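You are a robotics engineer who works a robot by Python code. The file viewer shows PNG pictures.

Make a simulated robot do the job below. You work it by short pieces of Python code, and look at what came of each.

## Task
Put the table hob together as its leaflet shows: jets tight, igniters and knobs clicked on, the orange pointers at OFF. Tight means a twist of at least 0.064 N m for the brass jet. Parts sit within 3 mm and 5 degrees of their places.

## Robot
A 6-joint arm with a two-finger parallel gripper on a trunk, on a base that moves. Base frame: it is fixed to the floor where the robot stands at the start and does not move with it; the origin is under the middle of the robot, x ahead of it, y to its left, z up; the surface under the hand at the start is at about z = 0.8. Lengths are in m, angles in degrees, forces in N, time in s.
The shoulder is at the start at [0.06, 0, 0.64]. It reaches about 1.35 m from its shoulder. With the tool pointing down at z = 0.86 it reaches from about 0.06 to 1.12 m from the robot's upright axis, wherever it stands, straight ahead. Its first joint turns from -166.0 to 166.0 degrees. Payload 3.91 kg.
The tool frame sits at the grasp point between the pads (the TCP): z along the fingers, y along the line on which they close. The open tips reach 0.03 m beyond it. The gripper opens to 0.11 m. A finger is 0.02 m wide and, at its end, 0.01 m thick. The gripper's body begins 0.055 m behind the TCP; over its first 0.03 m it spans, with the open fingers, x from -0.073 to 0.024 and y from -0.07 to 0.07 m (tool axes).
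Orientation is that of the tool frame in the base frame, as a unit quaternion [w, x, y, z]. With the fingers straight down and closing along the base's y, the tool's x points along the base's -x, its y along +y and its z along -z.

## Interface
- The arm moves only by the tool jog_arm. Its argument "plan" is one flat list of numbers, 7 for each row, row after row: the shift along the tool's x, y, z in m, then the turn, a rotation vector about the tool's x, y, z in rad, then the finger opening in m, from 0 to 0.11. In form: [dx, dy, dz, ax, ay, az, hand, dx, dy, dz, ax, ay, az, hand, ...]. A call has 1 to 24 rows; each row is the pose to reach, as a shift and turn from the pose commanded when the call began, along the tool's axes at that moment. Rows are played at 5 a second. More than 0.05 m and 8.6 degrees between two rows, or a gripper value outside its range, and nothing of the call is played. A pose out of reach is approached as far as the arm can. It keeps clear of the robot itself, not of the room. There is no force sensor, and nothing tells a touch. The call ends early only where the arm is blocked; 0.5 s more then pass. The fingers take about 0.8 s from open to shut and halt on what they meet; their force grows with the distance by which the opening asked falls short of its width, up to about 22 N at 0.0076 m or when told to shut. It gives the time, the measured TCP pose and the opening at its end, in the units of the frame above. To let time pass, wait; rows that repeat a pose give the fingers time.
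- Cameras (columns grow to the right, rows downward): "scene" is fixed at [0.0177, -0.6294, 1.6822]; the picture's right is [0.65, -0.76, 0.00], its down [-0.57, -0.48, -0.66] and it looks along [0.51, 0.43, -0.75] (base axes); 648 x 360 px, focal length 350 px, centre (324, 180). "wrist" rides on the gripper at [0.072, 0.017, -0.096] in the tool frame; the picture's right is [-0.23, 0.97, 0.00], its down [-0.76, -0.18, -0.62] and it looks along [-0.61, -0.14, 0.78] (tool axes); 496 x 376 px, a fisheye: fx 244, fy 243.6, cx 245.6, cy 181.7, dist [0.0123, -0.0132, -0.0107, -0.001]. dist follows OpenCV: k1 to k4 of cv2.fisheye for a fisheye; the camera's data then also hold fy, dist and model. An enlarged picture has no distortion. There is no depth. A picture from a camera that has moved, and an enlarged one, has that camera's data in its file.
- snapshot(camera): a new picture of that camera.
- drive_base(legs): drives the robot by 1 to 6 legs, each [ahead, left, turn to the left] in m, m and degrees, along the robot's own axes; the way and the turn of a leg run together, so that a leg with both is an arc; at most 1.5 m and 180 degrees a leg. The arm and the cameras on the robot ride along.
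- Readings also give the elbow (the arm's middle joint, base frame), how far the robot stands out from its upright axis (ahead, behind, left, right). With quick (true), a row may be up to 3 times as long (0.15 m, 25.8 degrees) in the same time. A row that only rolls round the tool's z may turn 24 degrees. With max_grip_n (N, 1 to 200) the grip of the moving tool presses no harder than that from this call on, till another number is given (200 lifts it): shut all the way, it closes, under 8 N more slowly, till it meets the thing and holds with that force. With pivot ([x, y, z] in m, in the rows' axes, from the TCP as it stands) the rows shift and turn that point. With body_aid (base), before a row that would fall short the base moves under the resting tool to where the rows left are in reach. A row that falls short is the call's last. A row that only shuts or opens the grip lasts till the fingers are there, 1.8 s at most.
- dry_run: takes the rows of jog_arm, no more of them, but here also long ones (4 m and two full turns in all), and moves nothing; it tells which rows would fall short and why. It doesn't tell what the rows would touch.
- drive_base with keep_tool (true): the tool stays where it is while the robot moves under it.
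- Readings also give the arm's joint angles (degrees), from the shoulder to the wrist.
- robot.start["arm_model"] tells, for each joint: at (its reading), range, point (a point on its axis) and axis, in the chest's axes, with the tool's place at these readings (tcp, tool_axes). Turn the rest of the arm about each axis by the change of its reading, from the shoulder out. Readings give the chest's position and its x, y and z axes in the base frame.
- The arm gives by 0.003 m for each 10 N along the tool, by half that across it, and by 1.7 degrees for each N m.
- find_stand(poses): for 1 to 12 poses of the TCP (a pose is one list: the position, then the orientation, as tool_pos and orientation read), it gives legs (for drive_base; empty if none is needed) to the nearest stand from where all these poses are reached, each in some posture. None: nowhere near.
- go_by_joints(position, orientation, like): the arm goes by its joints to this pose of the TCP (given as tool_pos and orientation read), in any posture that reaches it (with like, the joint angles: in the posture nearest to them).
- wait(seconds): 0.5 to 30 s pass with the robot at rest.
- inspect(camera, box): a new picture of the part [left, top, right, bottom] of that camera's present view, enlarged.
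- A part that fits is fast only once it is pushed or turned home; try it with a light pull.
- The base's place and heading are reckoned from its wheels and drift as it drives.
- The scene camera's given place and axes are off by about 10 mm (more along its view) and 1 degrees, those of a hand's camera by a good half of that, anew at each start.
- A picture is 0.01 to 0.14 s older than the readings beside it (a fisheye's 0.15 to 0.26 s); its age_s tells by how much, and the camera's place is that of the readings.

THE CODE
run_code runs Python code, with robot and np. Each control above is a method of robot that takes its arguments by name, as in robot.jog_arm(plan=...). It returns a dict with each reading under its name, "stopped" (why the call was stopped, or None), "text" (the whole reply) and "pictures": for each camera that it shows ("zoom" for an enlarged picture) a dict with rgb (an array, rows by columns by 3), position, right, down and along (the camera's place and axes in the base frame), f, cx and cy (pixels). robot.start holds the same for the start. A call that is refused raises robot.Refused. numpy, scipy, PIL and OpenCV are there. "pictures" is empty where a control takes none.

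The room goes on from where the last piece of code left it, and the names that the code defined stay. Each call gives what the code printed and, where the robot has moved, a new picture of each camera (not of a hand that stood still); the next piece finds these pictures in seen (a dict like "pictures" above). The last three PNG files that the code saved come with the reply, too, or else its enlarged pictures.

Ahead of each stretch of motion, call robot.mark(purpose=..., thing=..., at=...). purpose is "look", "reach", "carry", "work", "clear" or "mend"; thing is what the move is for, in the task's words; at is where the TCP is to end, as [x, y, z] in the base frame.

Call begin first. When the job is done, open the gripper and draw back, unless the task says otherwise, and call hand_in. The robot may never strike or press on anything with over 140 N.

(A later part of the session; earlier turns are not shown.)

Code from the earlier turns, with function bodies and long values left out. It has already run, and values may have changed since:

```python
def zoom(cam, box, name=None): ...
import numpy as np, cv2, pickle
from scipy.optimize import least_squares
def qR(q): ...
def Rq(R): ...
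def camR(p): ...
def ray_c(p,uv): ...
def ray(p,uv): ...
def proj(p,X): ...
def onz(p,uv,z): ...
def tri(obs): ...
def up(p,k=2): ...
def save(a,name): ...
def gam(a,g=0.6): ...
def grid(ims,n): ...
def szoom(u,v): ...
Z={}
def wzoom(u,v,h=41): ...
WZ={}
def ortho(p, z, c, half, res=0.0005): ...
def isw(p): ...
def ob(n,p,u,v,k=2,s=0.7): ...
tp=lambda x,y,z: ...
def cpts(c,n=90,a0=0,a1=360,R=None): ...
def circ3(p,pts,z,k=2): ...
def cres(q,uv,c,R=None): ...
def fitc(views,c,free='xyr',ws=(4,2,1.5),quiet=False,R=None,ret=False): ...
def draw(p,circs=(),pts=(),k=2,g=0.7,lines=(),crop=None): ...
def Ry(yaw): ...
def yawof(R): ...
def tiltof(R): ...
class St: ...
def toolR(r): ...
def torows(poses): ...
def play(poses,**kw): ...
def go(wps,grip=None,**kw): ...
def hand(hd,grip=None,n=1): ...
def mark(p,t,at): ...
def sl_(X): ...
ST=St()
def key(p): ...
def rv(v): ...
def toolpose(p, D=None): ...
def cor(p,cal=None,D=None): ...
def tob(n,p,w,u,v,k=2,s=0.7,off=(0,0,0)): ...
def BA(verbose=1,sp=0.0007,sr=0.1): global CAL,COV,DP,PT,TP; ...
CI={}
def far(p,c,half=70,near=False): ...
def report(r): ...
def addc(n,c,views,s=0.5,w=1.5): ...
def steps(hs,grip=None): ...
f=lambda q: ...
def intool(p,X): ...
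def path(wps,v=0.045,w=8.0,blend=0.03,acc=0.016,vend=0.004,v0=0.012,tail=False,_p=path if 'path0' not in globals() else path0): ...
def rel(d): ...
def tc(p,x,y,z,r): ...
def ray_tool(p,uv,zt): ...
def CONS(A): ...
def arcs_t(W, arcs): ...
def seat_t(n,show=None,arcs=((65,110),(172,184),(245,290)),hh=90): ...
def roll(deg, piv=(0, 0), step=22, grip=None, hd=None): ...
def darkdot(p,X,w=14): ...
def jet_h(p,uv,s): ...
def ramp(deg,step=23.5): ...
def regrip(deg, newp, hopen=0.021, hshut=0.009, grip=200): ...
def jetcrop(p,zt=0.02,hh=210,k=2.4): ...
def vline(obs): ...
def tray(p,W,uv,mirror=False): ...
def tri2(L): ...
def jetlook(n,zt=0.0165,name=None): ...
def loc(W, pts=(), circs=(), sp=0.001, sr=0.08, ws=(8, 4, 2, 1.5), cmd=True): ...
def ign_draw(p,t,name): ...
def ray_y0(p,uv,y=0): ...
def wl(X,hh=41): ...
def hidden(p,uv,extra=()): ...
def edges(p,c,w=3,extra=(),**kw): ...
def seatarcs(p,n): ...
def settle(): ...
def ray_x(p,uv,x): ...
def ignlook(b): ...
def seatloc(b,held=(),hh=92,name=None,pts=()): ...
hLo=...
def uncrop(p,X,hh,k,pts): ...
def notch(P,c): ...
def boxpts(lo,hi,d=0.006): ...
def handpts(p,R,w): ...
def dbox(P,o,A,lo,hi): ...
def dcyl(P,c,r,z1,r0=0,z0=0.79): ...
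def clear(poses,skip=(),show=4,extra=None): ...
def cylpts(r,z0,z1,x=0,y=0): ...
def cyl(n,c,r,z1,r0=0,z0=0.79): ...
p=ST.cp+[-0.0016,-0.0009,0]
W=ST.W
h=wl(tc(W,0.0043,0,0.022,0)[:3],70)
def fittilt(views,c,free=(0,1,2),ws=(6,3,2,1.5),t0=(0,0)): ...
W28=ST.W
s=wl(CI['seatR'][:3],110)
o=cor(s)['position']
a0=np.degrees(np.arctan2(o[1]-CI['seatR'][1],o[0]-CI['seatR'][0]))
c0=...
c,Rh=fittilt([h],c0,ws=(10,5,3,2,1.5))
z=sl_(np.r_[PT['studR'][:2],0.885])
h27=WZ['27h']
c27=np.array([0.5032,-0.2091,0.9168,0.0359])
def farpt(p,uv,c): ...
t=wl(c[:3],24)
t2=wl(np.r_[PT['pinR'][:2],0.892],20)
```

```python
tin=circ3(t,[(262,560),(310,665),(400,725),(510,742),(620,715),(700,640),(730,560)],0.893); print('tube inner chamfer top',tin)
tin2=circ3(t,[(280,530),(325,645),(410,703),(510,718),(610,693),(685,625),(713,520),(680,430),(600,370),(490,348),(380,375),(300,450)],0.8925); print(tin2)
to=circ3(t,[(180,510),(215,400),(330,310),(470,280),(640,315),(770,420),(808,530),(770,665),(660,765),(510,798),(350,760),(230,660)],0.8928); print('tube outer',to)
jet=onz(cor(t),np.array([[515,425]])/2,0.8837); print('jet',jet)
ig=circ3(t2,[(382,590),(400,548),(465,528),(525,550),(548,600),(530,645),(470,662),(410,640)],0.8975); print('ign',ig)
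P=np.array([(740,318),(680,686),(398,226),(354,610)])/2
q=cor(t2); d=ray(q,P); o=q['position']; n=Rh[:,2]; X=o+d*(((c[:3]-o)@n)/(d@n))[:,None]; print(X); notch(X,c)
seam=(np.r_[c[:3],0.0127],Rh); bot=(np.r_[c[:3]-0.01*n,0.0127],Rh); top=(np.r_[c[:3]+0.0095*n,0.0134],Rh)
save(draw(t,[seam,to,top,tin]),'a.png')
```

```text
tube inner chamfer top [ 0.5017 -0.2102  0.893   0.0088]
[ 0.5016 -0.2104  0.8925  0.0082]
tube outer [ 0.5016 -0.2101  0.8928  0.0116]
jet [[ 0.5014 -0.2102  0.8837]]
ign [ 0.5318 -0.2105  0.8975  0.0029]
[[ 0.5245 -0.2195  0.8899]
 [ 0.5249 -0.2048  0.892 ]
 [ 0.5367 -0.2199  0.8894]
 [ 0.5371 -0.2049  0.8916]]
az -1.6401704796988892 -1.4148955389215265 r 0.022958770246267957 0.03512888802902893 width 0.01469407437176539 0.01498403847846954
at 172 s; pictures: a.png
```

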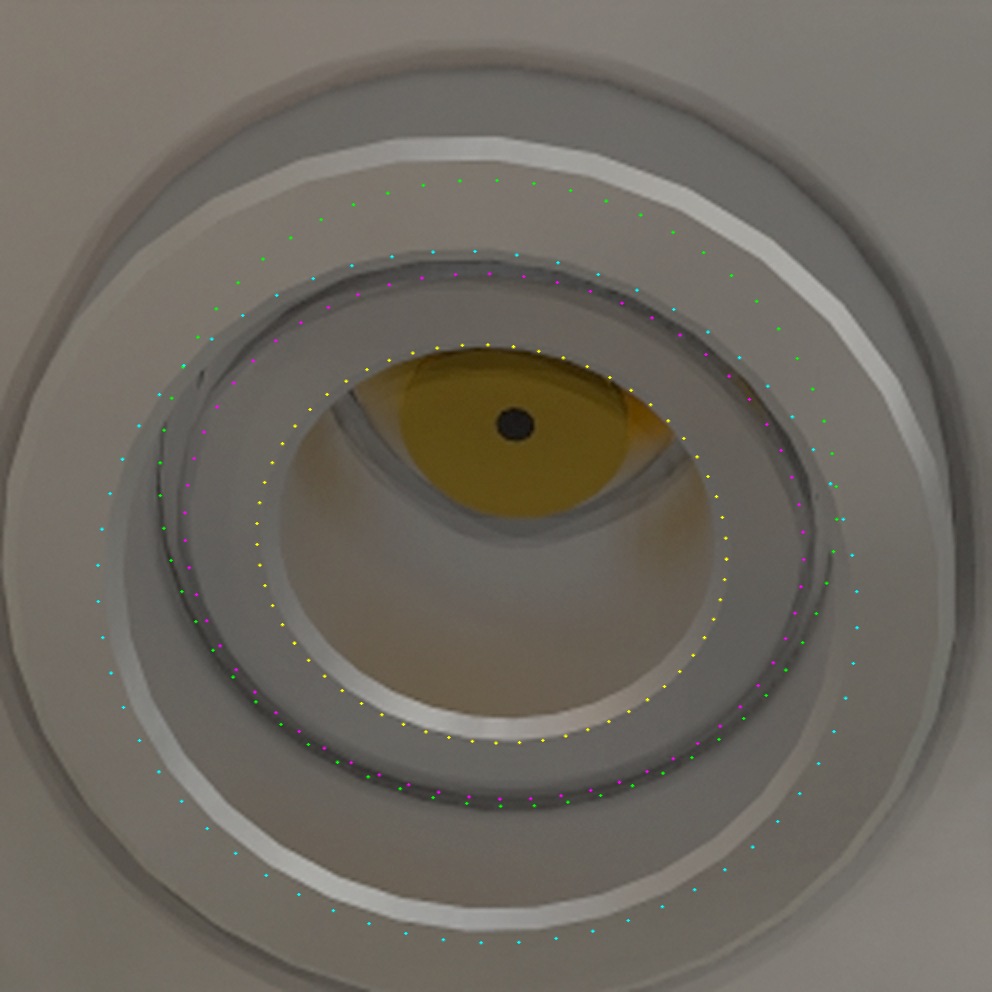

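```python
T,R=toolpose(W28); n=Rh[:,2]; piv_t=intool(W28,c[:3]-0.01*n); print(piv_t, R.T@n)
ax=np.cross(n,[0,0,1]); a_t=R.T@ax; print('rot in tool deg',np.degrees(a_t))
R1=ST.cR@rv([0,np.sign(a_t[1])*np.radians(7.3),0])
pw=ST.cp+ST.cR@piv_t+[0,0.0001,0.004]
p1=pw-R1@piv_t
print(p1-ST.cp); clear([(p1+[0,0,-0.012],R1,0.084)],skip=('table',))
mark('mend','small burner head',p1)
Rm=ST.cR@rv([0,np.sign(a_t[1])*np.radians(2.5),0]); pm=pw-[0,0,0.0008]-Rm@piv_t
Rn=ST.cR@rv([0,np.sign(a_t[1])*np.radians(5.5),0]); pn=pw-Rn@piv_t
play([(pm,Rm,ST.h),(pn,Rn,ST.h),(p1,R1,ST.h)])
settle()
W29=ST.W; h=wl(c[:3],72); s=wl(CI['seatR'][:3],112)
loc(W29,[],[(s,CI['seatR'],dict(arcs=((a0-50,a0+50),),sign=-1)),(s,CI['trR'],dict(arcs=((a0-100,a0+100),(a0+150,a0+210)),sign=1))],ws=(8,4,2,1.5),sp=0.002)
save(draw(h,[np.r_[0.5017,-0.2102,0.893,0.0359]]),'a.png'); save(draw(s,[CI['seatR'],CI['trR']],[np.r_[PT['pinR'][:2],0.8975]]),'b.png')
```

```text
[ 0.004  -0.0001  0.0285] [ 0.1425  0.0295 -0.9893]
rot in tool deg [-1.7453  8.21   -0.0068]
[-0.0016  0.0033  0.0033]
fingers-ringR 5 mm @0; fingers-hob 7 mm @0; fingers-ignR 10 mm @0; fingers-tubeR 29 mm @0
t 173.4 cam-pos [ 0.498  -0.2037  0.909 ] -cmd [ 1.3  0.5 -0.5] read-cmd [ 0.3  1.4 -0.7] yaw 116.89 rot err [0.04 0.13 0.09] w 0.0709 j7 -138.1 stopped None
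t 173.9 cam-pos [ 0.498  -0.2038  0.9092] -cmd [ 1.3  0.5 -0.3] read-cmd [ 0.3  1.4 -0.4] yaw 116.89 rot err [0.05 0.08 0.09] w 0.0709 j7 -138.1 stopped None
loc: actual-cmd mm [ 1.38  0.28 -0.04] corr rot [ 0.02 -0.06 -0.07] cost 11.0 n [27, 73]
at 174 s; pictures: scene, wrist, a.png, b.png
```

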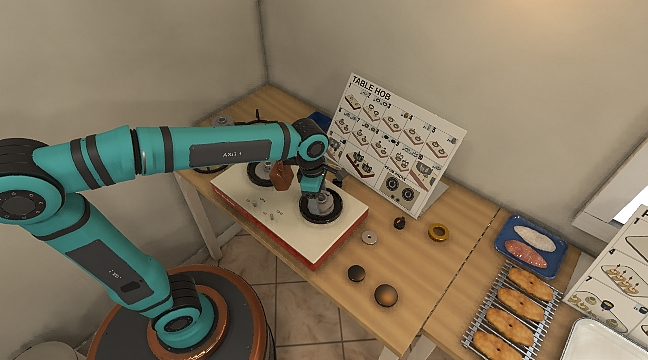

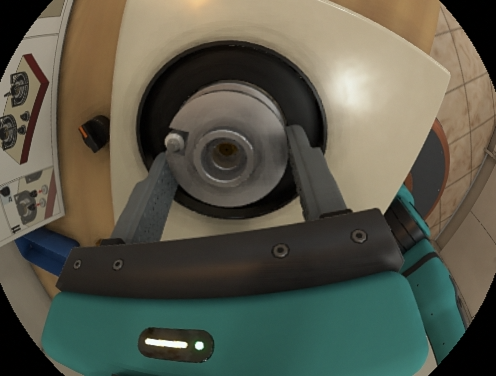

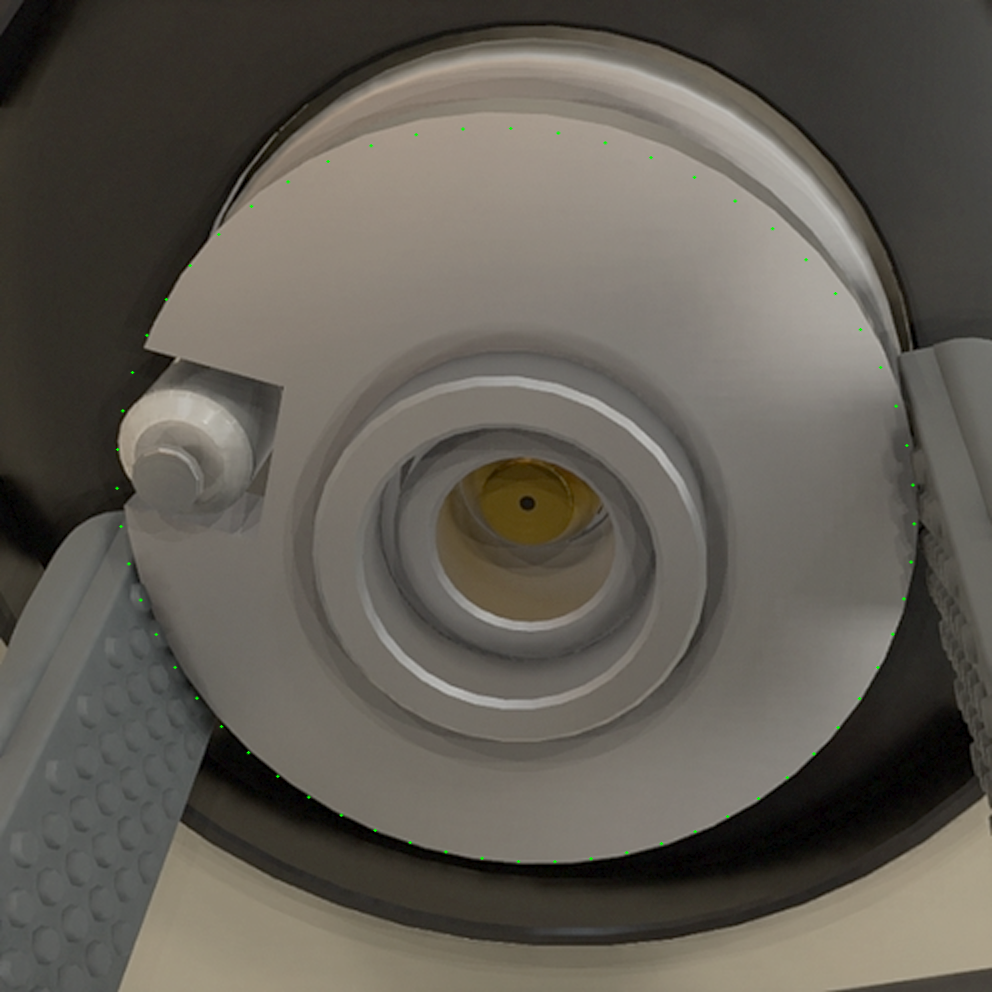

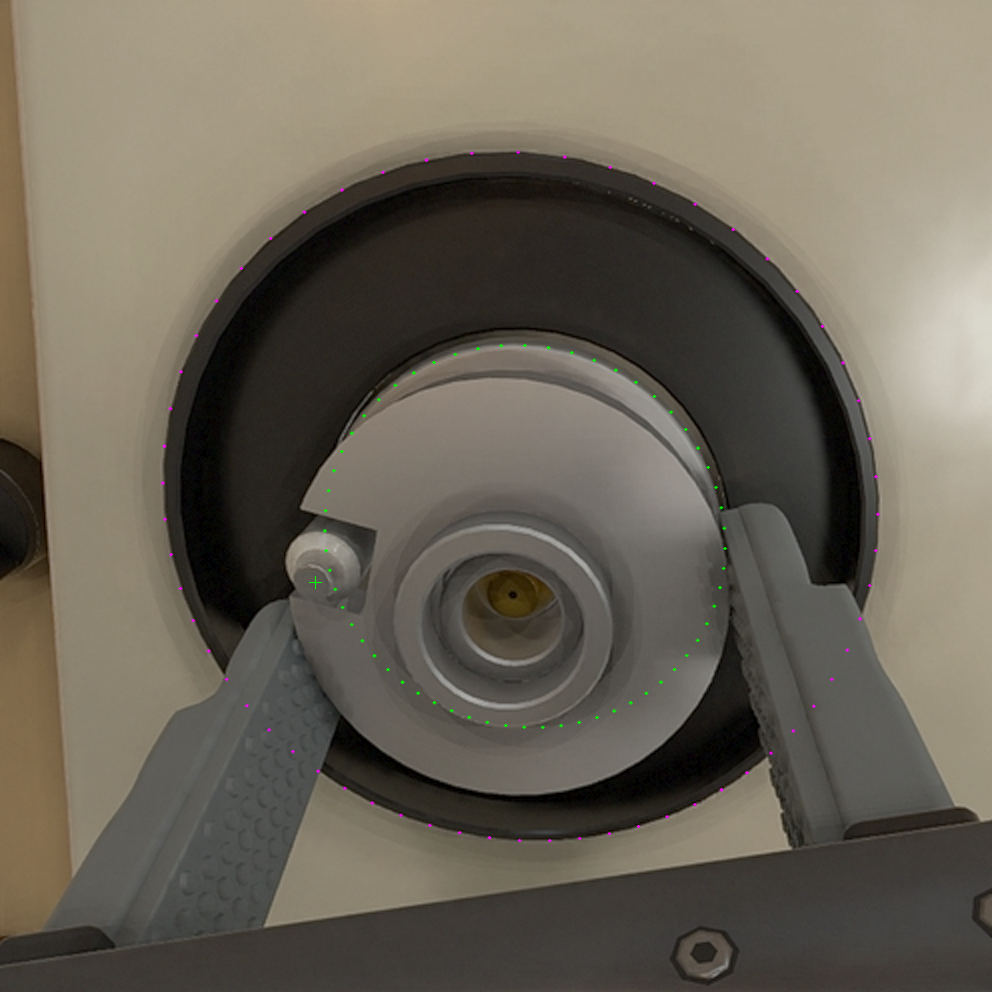

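```python
c,Rh=fittilt([h],[0.5015,-0.211,0.8925,0.0359],ws=(10,5,3,2,1.5)); print(intool(W29,c))
n=Rh[:,2]
t=wl(c[:3],24)
seam=(np.r_[c[:3],0.0127],Rh)
save(draw(t,[seam,np.r_[0.5016,-0.2101,0.893,0.0088]],[PT['jetR']]),'a.png')
z=sl_(np.r_[PT['studR'][:2],0.885])
save(draw(z,[(c,Rh),(np.r_[c[:3]-0.01*Rh[:,2],c[3]],Rh),CI['seatR']],k=4,crop=(c[:3],500)),'c.png')
```

```text
[ 0.5015 -0.211   0.8925  0.0359] normal tilt [ 0.74 -2.91] n 91 med 0.10 inl 0.97
[0.0056 0.0001 0.0178]
at 174 s; pictures: a.png, c.png
```

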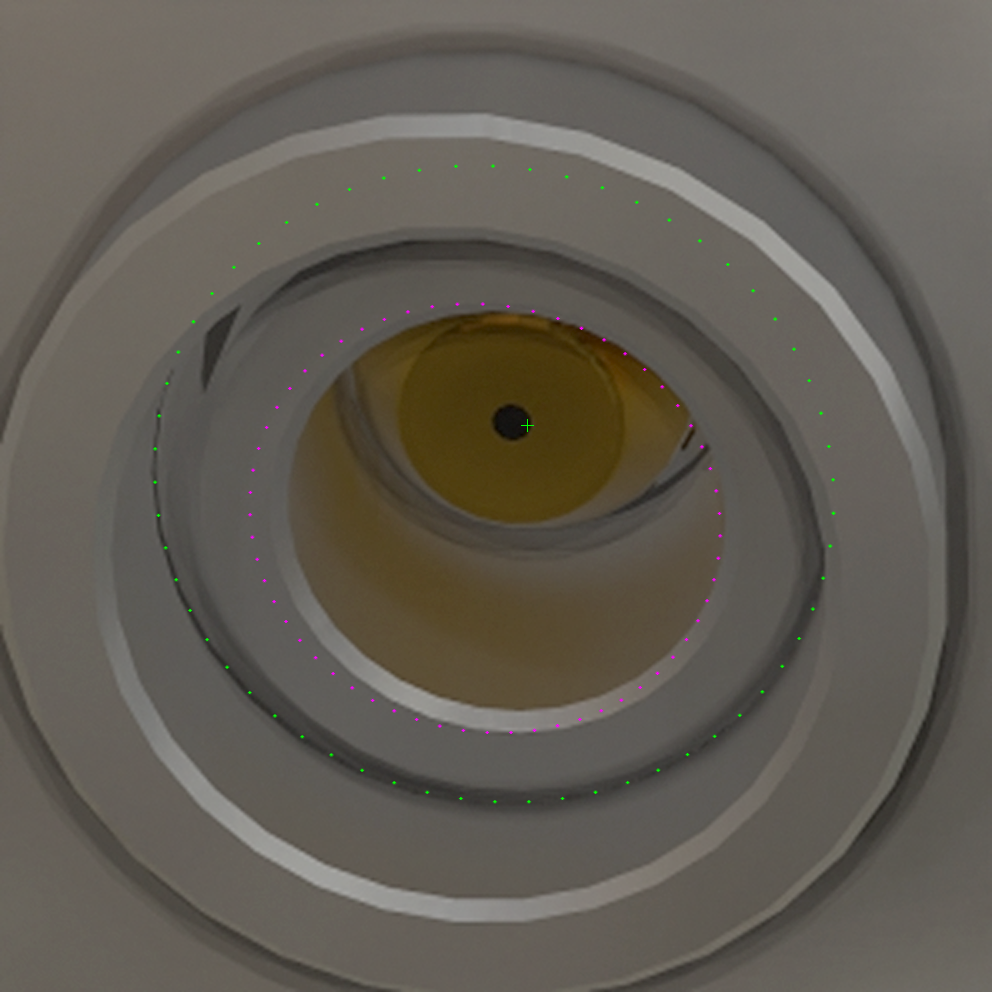

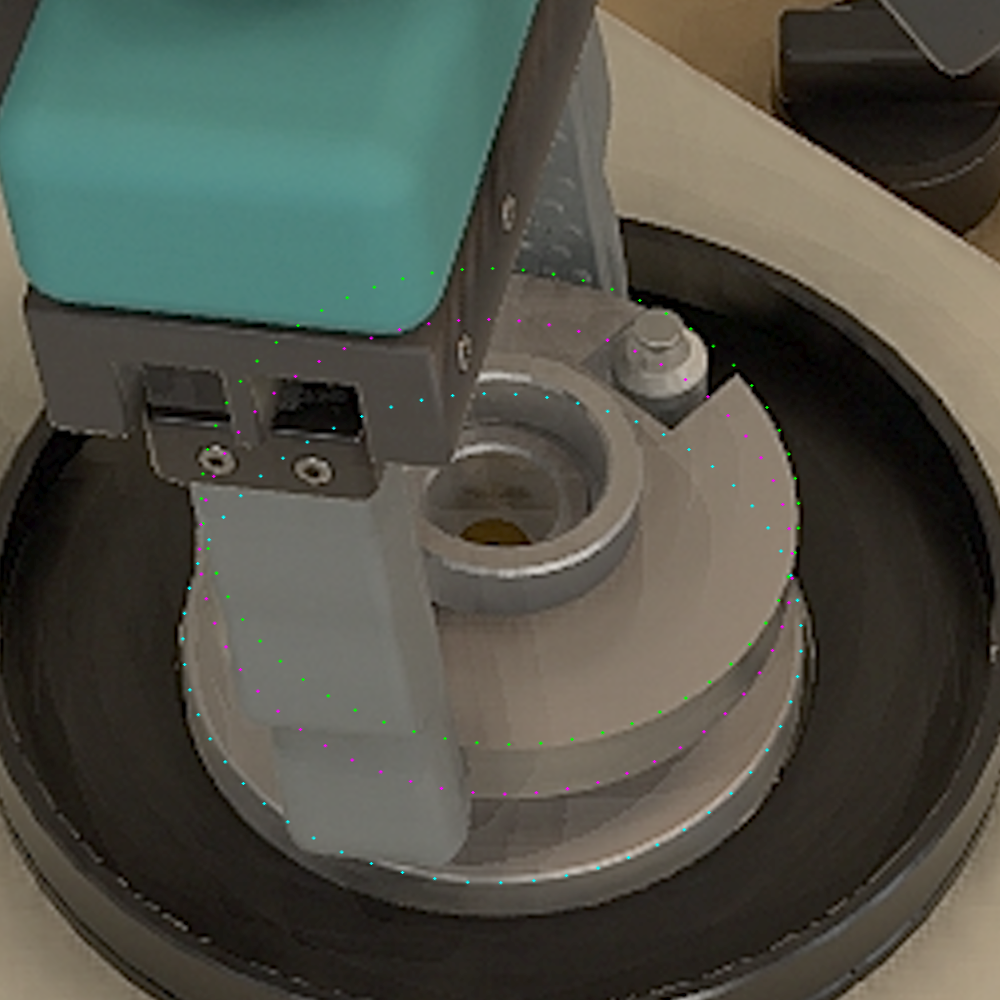

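```python
piv_t=intool(W29,c[:3]-0.01*n)
R2=ST.cR@rv([0,np.radians(2.7),0])
pw=ST.cp+ST.cR@piv_t+[-0.0004,0.0010,0.0]
p2=pw-R2@piv_t
mark('mend','small burner head',p2+[0,0,-0.0072])
Rm=ST.cR@rv([0,np.radians(1.5),0]); pm=pw-Rm@piv_t
play([(pm+[0,0,0.0012],Rm,ST.h),(p2+[0,0,0.0012],R2,ST.h),(p2+[0,0,-0.0008],R2,ST.h),(p2+[0,0,-0.003],R2,ST.h),(p2+[0,0,-0.0052],R2,ST.h),(p2+[0,0,-0.0068],R2,ST.h),(p2+[0,0,-0.0072],R2,ST.h)])
W30=ST.W; h=wl(c[:3],72); s=wl(CI['seatR'][:3],116)
loc(W30,[],[(s,CI['seatR'],dict(arcs=((a0-50,a0+50),),sign=-1)),(s,CI['trR'],dict(arcs=((a0-100,a0+100),(a0+150,a0+210)),sign=1))],ws=(8,4,2,1.5),sp=0.002)
c,Rh=fittilt([h],tc(h,0.0056,0.0001,0.0178,0.0359),ws=(14,8,5,3,2,1.5)); print(intool(W30,c))
save(draw(h,[(c,Rh)]),'a.png')
z=sl_(np.r_[PT['studR'][:2],0.885])
save(draw(z,[(c,Rh),(np.r_[c[:3]-0.01*Rh[:,2],c[3]],Rh),CI['seatR']],k=4,crop=(c[:3],500)),'c.png')
```

```text
t 175.7 cam-pos [ 0.4956 -0.2007  0.9022] -cmd [-0.1  1.5  0.3] read-cmd [-1.6  2.3 -0.1] yaw 116.86 rot err [0.14 0.01 0.06] w 0.0709 j7 -136.3 stopped None
loc: actual-cmd mm [0.54 0.81 0.65] corr rot [-0.02 -0.03 -0.05] cost 14.8 n [30, 69]
[ 0.5001 -0.2091  0.8859  0.0359] normal tilt [-0.53 -0.61] n 89 med 0.11 inl 1.00
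[0.0056 0.0001 0.0179]
at 176 s; pictures: scene, wrist, a.png, c.png
```

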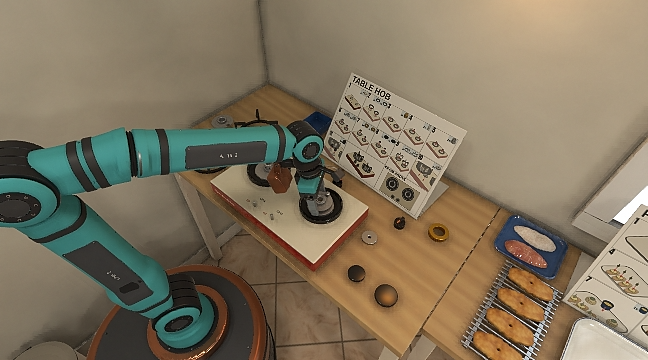

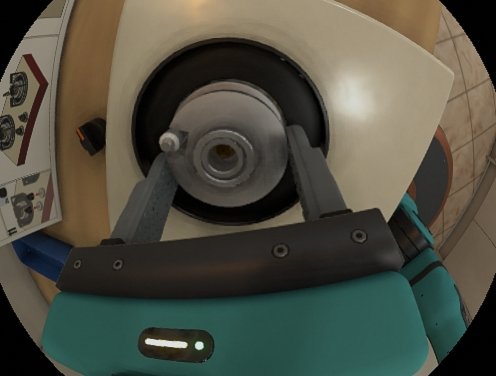

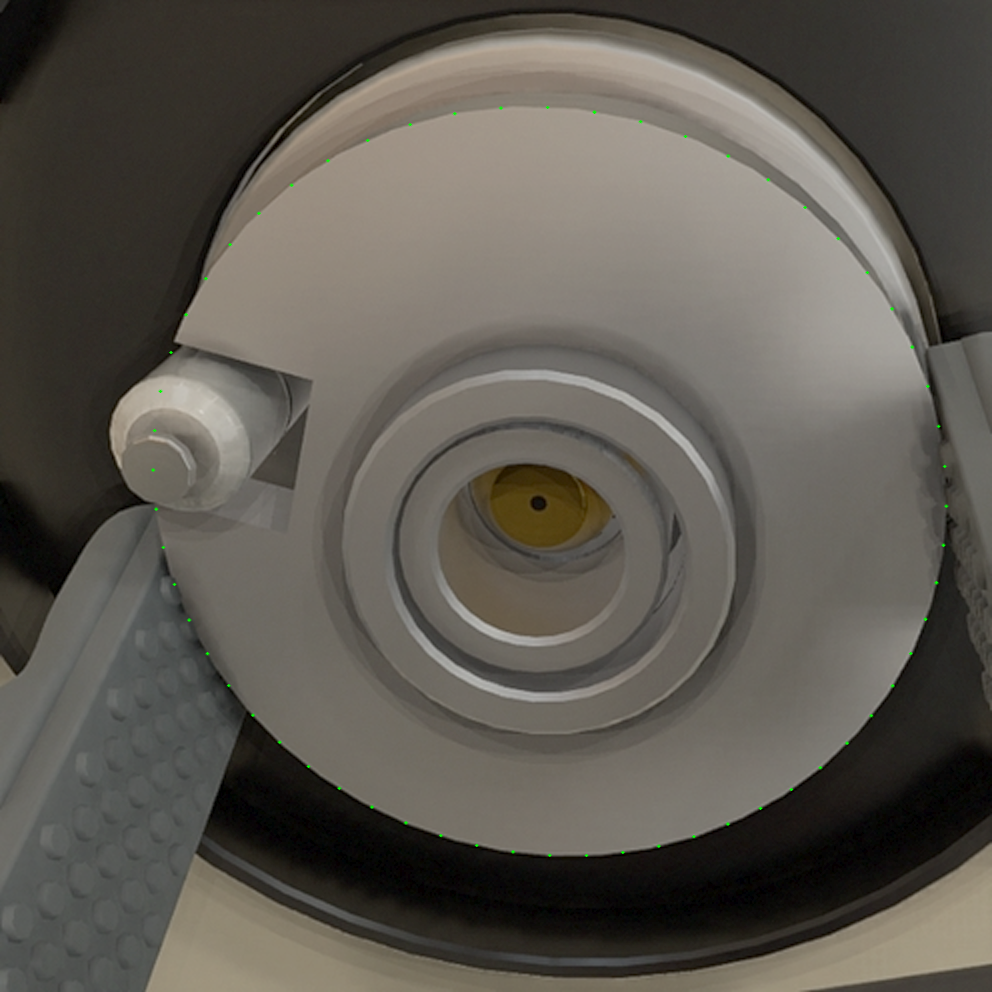

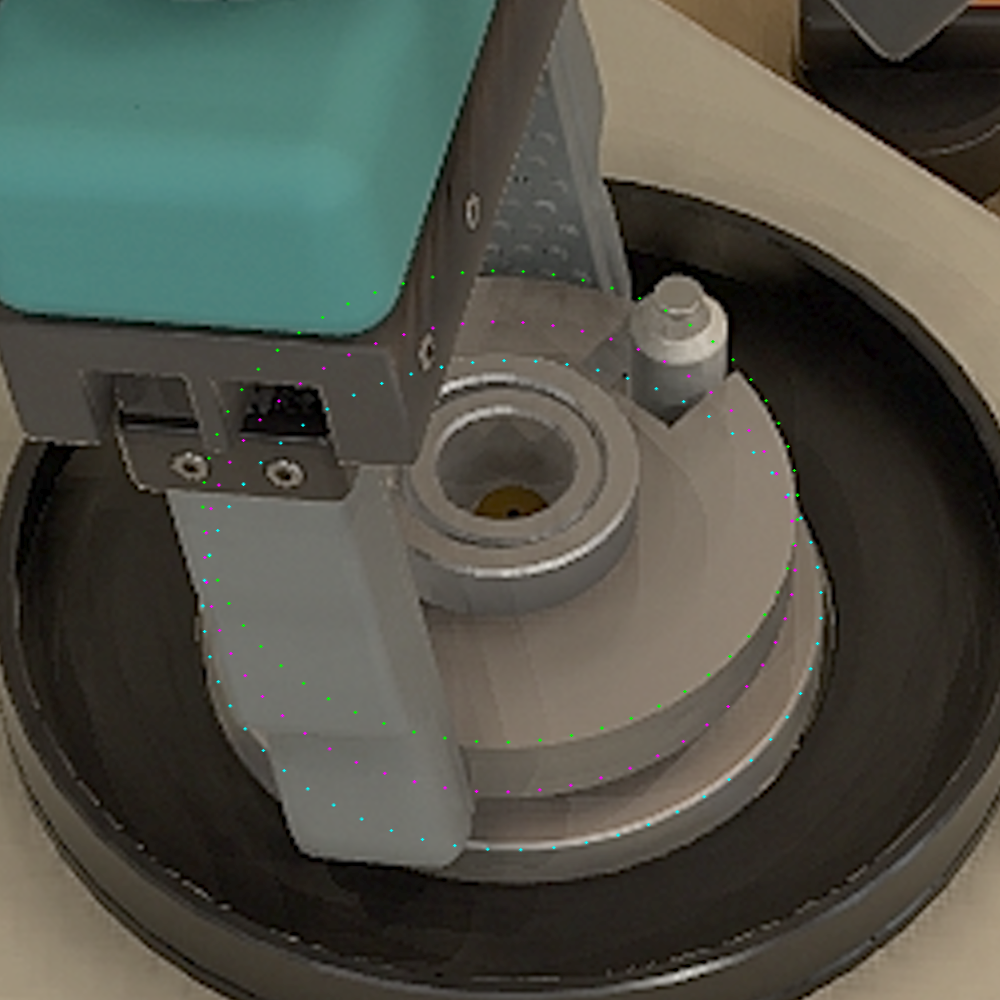

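```python
print('jet',onz(cor(h),np.array([[538,502]])/2,0.8837),'ign',onz(cor(h),np.array([[156,473]])/2,0.8975))
print('tube',circ3(h,[(432,545),(470,622),(545,645),(610,618),(632,560)],0.893))
P=onz(cor(h),np.array([(312,380),(288,530),(174,342),(157,505)])/2,c[2]); notch(P,c)
p=ST.cp+[0.0009,-0.0008,-0.0003]
mark('carry','small burner head',p)
play([(p,ST.cR,ST.h)])
settle()
W31=ST.W; h=wl(c[:3],72); s=wl(CI['seatR'][:3],116)
loc(W31,[],[(s,CI['seatR'],dict(arcs=((a0-50,a0+50),),sign=-1)),(s,CI['trR'],dict(arcs=((a0-100,a0+100),(a0+150,a0+210)),sign=1))],ws=(8,4,2,1.5),sp=0.002)
c,Rh=fittilt([h],tc(h,0.0056,0.0001,0.0178,0.0359),ws=(8,5,3,2,1.5)); print(intool(W31,c))
save(draw(h,[(c,Rh)],[PT['jetR']]),'a.png')
```

```text
jet [[ 0.5016 -0.2103  0.8837]] ign [[ 0.5321 -0.2103  0.8975]]
tube [ 0.5007 -0.2091  0.893   0.0087]
az -1.9379668452122887 -0.9282524790246145 r 0.023046496349591866 0.0351109243299912 width 0.014648036982963684 0.015613803169194557
t 176.7 cam-pos [ 0.497  -0.202   0.9025] -cmd [0.4 0.9 0.9] read-cmd [-0.7  0.7  1.1] yaw 116.87 rot err [0.12 0.11 0.07] w 0.0709 j7 -136.3 stopped None
t 177.2 cam-pos [ 0.4971 -0.2021  0.9025] -cmd [0.5 0.8 0.9] read-cmd [-0.7  0.6  1.1] yaw 116.88 rot err [0.1  0.12 0.07] w 0.0709 j7 -136.3 stopped None
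loc: actual-cmd mm [0.37 0.6  0.88] corr rot [-0.   -0.08 -0.06] cost 12.9 n [28, 68]
[ 0.5008 -0.2101  0.8858  0.0359] normal tilt [-0.5  -0.51] n 90 med 0.13 inl 0.98
[0.0056 0.0001 0.0179]
at 177 s; pictures: scene, wrist, a.png
```

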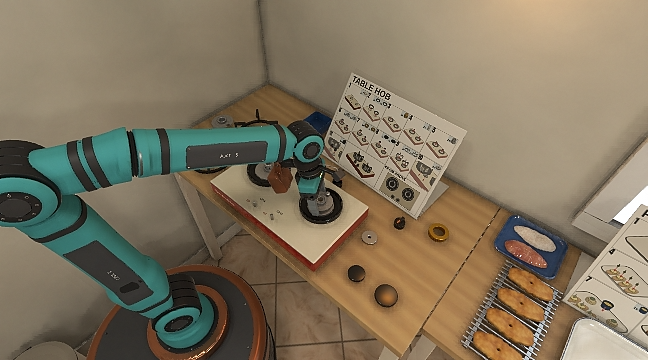

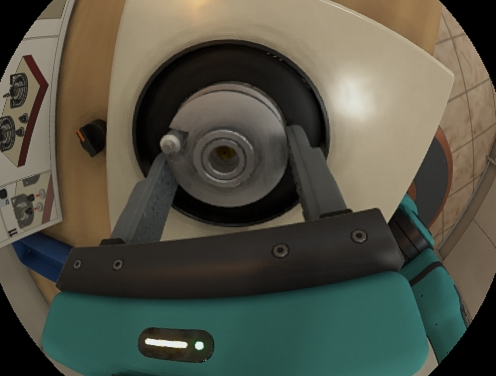

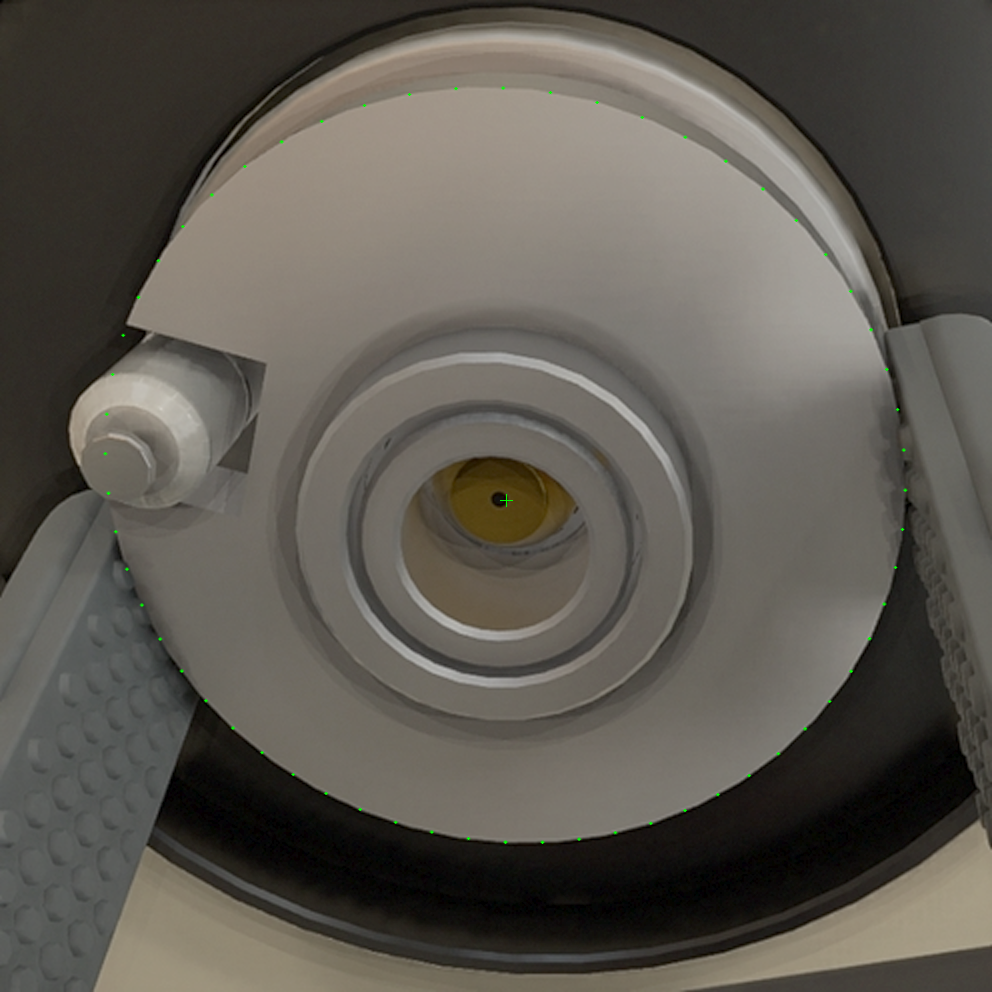

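```python
CI['headR']=np.array([0.5008,-0.2101,0.8856,0.0359])
cyl('headR',CI['headR'][:2],0.0359,0.8856); cyl('hubR',CI['headR'][:2],0.0166,0.8952)
print(hLo)
Rg=Ry(-15); pg=np.r_[hLo[:2],0]+0.005*Rg[:,0]; print(pg)
p0=ST.cp.copy()
ps=path([(p0+[0,0,0.03],None,0.084),([0.503,-0.17,0.968],105,0.096),([0.565,0.25,0.965],-15,0.096),([pg[0],pg[1]-0.004,0.935],-15,0.096),([pg[0],pg[1],0.872],-15,0.096)],v=0.06,w=18,blend=0.04,acc=0.02,tail=True)
print(len(ps)); clear(ps[2:],show=6)
print(max(np.linalg.norm(b[0]-a[0]) for a,b in zip(ps,ps[1:])))
d=robot.dry_run(plan=torows(ps)); print(d['text'][:400])
```

```text
[0.5989 0.3802 0.8098 0.0422]
[0.594  0.3815 0.    ]
16
fingers-leftwall 14 mm @13; wrist-leftwall 16 mm @13; camera-leftwall 17 mm @13; body-leftwall 18 mm @13; fingers-supL 29 mm @13; flange-leftwall 37 mm @13
0.05765544950187984
every row is in reach
at 177 s; pictures: scene, wrist
```

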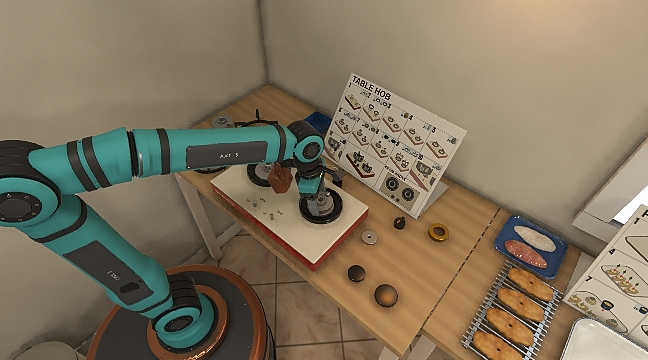

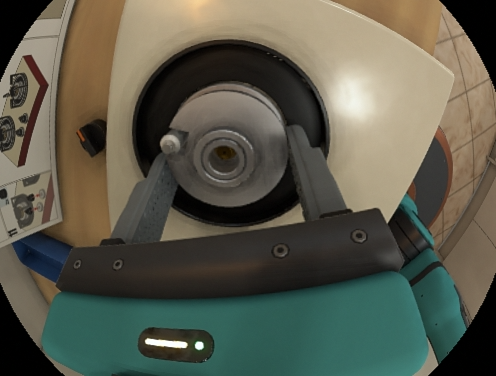

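```python
mark('clear','small burner head',p0+[0,0,0.042])
hand(0.084)
mark('reach','large burner head',[pg[0],pg[1],0.8315])
ps=path([(p0+[0,0,0.045],None,0.084),([0.503,-0.17,0.970],105,0.096),([0.565,0.25,0.965],-15,0.096),([pg[0],pg[1]-0.004,0.935],-15,0.096),([pg[0],pg[1],0.872],-15,0.096)],v=0.047,w=16,blend=0.04,acc=0.016,tail=True)
print(len(ps)); clear(ps[2:],show=4)
play(ps,quick=True); settle()
W32=ST.W; h=wl(hLo[:3],76); WZ['32h']=h
cc=fitc([h],hLo,'xy',ws=(8,4,2,1.5)); cc2=fitc([h],cc,'xyz',ws=(2,1.5))
save(draw(h,[cc]),'a.png'); save(draw(sl_(CI['headR'][:3]),[CI['headR'],CI['seatR']],k=4,crop=(CI['headR'][:3],500)),'b.png')
```

```text
t 178.0 cam-pos [ 0.4973 -0.2033  0.9022] -cmd [ 0.7 -0.4  0.6] read-cmd [ 0.4  0.8 -0.7] yaw 116.98 rot err [0.18 0.23 0.17] w 0.0844 j7 -136.3 stopped None
19
fingers-leftwall 14 mm @16; wrist-leftwall 16 mm @16; camera-leftwall 17 mm @16; body-leftwall 18 mm @16
t 182.8 cam-pos [0.5948 0.3821 0.8719] -cmd [ 0.8  0.5 -0.1] read-cmd [0.3 2.1 0.3] yaw -15.08 rot err [-0.3   0.11 -0.08] w 0.0963 j7 50.9 stopped None
t 183.3 cam-pos [0.5948 0.3818 0.872 ] -cmd [ 0.8  0.3 -0. ] read-cmd [0.3 2.  0.3] yaw -15.08 rot err [-0.31  0.11 -0.08] w 0.0963 j7 50.9 stopped None
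[0.599  0.3814 0.8098 0.0422] n 73 med px 0.36 inl 0.64
[0.5993 0.3813 0.8086 0.0422] n 114 med px 0.09 inl 0.99
at 183 s; pictures: scene, wrist, a.png, b.png
```

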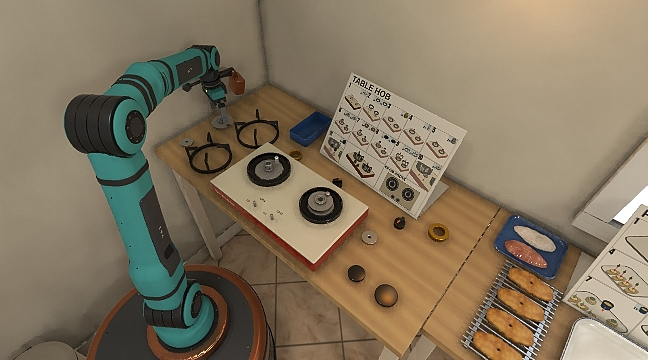

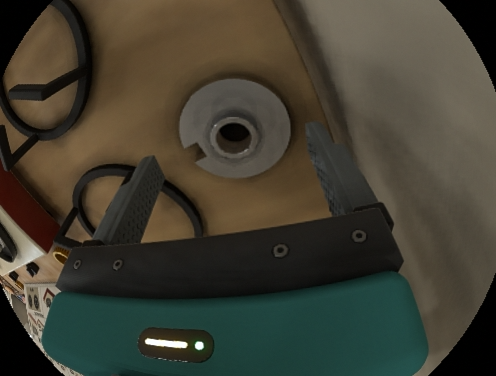

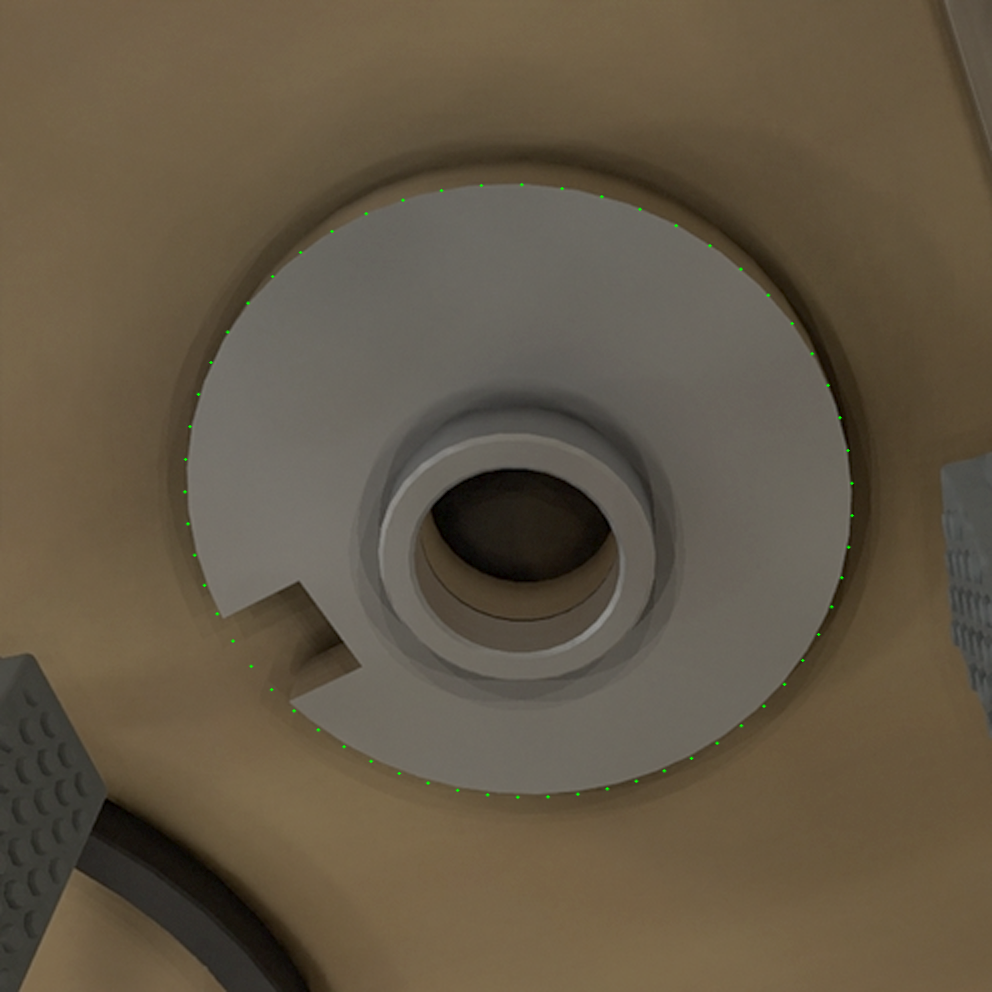

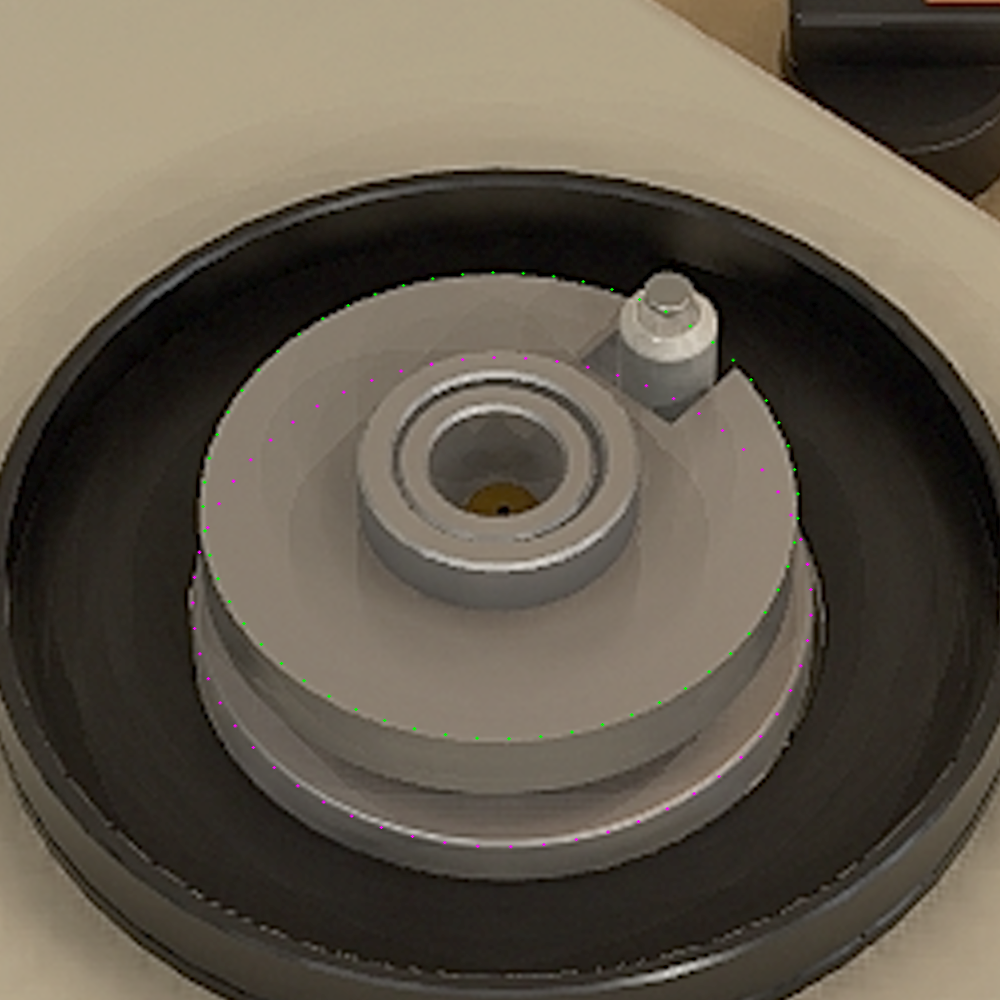

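```python
cc=fitc([h],[0.5993,0.3813,0.8097,0.042],'xyr',ws=(2,1.5))
P=onz(cor(h),np.array([(299,581),(361,666),(222,617),(290,702)])/2,cc[2]); notch(P,cc)
print('in tool',intool(W32,cc))
WZ['32s']=wl(np.array([0.4463,0.2551,0.83]),80); WZ['32l']=wl(np.array([0.6446,0.2255,0.81]),80)
Z['L32']=sl_(np.r_[PT['studL'][:2],0.885]); Z['sS32']=sl_(np.array([0.4463,0.2551,0.83])); Z['sL32']=sl_(np.array([0.6446,0.2255,0.83]))
Z['cap32']=sl_(np.array([0.42,-0.45,0.805])); Z['kA32']=sl_(np.array([0.63,-0.44,0.815])); Z['kB32']=sl_(np.array([0.645,-0.17,0.815])); Z['sp32']=sl_(np.array([0.385,-0.10,0.87]))
save(draw(Z['L32'],[CI['seatL'],np.r_[PT['studL'][:2],0.893,0.012]],[PT['jetL']],k=4,crop=(PT['studL'],500)),'a.png')
save(draw(Z['sS32']),'b.png'); save(draw(Z['sL32']),'c.png')
```

```text
[0.5988 0.3816 0.8097 0.0419] n 114 med px 0.09 inl 0.99
az -90.25374859718876 -90.18685587522596 r 0.029061938151908828 0.041210098506578 width 0.014723616254024048 0.015387243285894425
in tool [-0.004   0.0012  0.0623]
at 183 s; pictures: a.png, b.png, c.png
```

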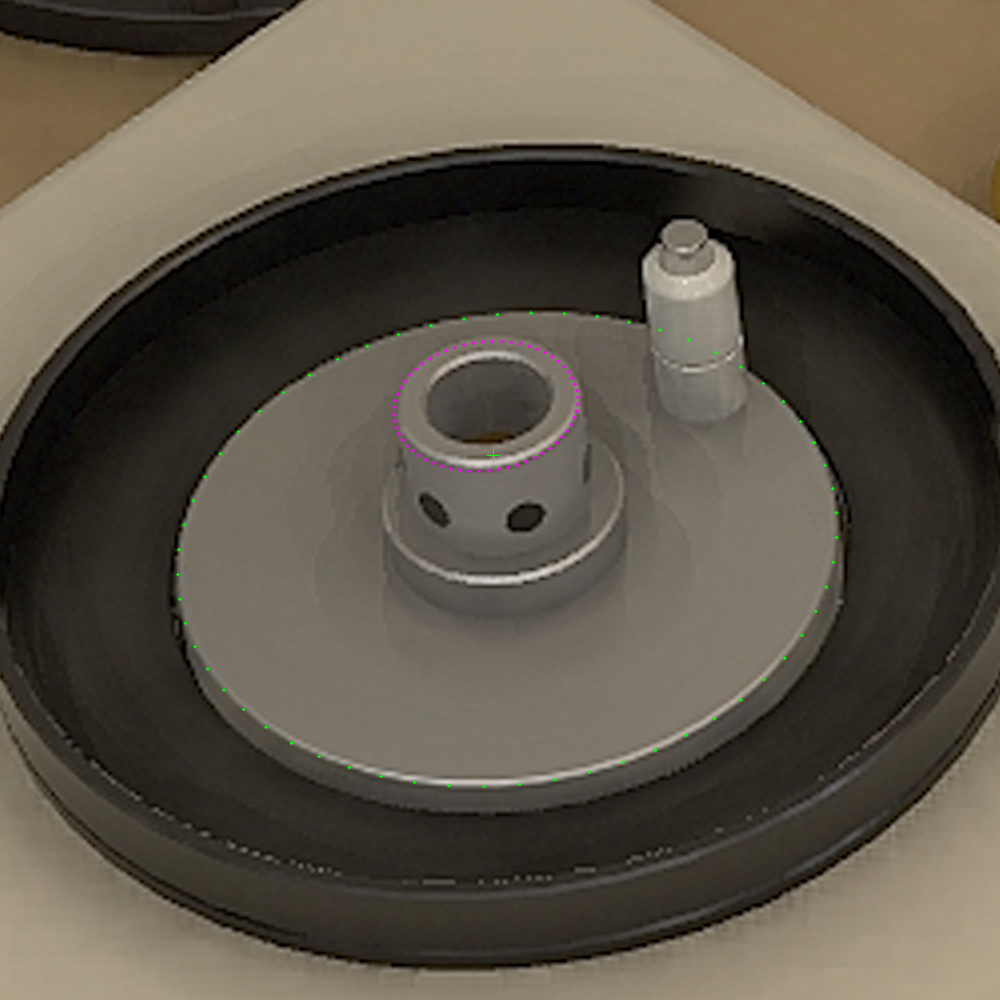

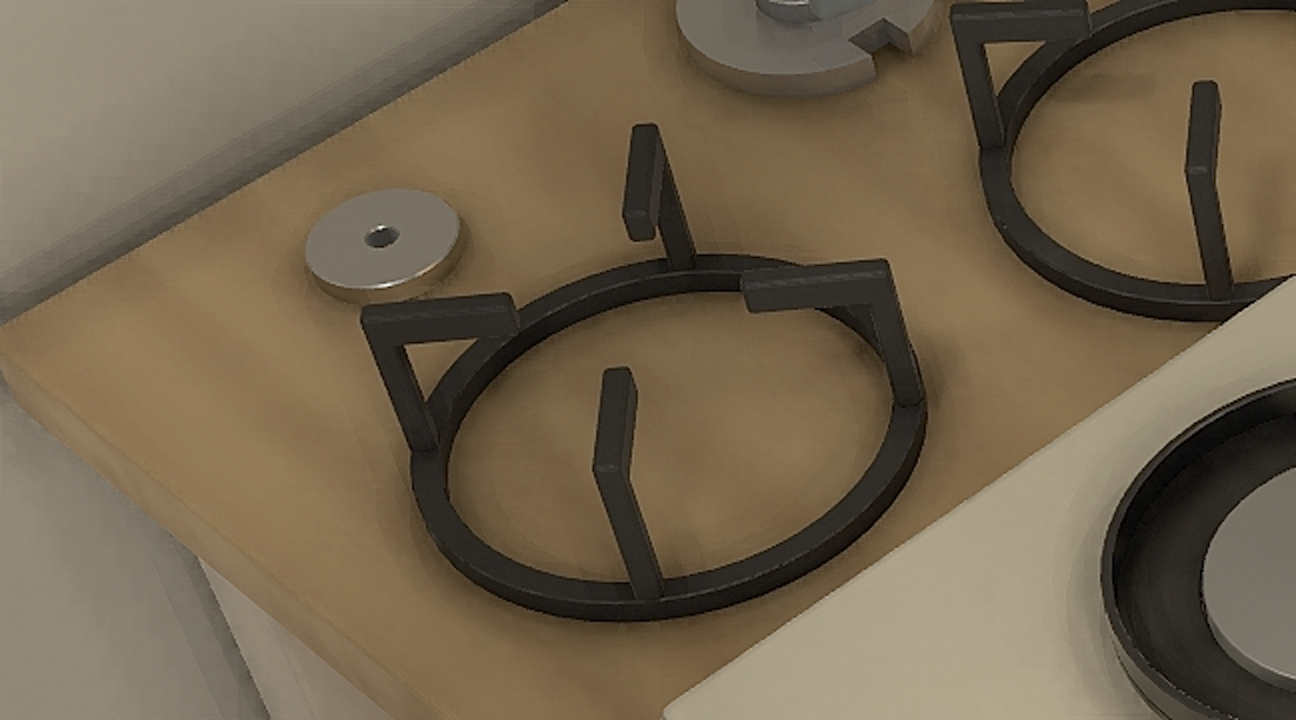

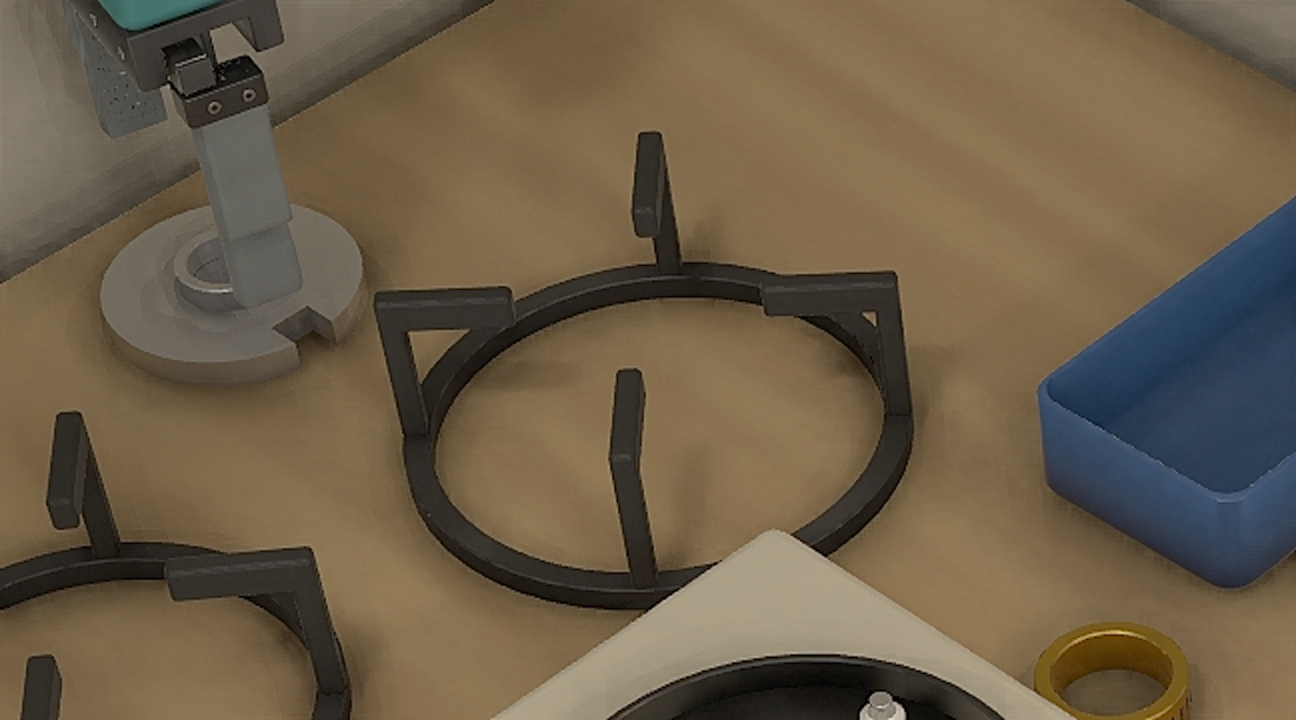

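```python
p=rel([0.0006,0.0012,0.0403]); print(p)
go([(np.r_[p[:2],0.85],None,None),(p,None,None,0.015)],tail=True)
hand(0.0790)
print(ST.w)
yaw=-15+(-0.9+90.2); Rt=Ry(yaw); tgt=np.r_[PT['studL'][:2]+[0.0003,0],0.934]-np.r_[(Rt@[-0.0046,0,0])[:2],0]
mark('carry','large burner head',[tgt[0],tgt[1],0.9075])
p0=ST.cp.copy()
ps=path([(p0+[0,-0.003,0.075],None,None),([0.585,0.30,0.935],-15,None),([0.52,0.06,0.955],yaw-5,None),(tgt+[0,0,0.012],yaw,None),(tgt,yaw,None)],v=0.045,w=14,blend=0.04,tail=True)
print(len(ps)); clear([(a,b,0.084) for a,b,_ in ps[2:]],skip=('table',),extra=cylpts(0.042,0.022,0.032,-0.0046),show=6)
```

```text
[0.5938 0.3828 0.8317]
t 184.4 cam-pos [0.5937 0.3833 0.8318] -cmd [-0.   0.5  0.1] read-cmd [-0.1  0.4 -0.7] yaw -15.14 rot err [-0.27  0.14 -0.14] w 0.0963 j7 51.0 stopped None
t 185.1 cam-pos [0.5927 0.3834 0.8308] -cmd [-1.1  0.6 -0.9] read-cmd [-0.4  0.3 -0.3] yaw -15.05 rot err [-0.22 -0.14 -0.05] w 0.0833 j7 51.0 stopped None
0.0833
15
held-ignL 5 mm @12; fingers-ignL 7 mm @12; held-tubeL 9 mm @12; held-supL 28 mm @0; fingers-supL 29 mm @0; fingers-tubeL 32 mm @12
at 185 s; pictures: scene, wrist
```

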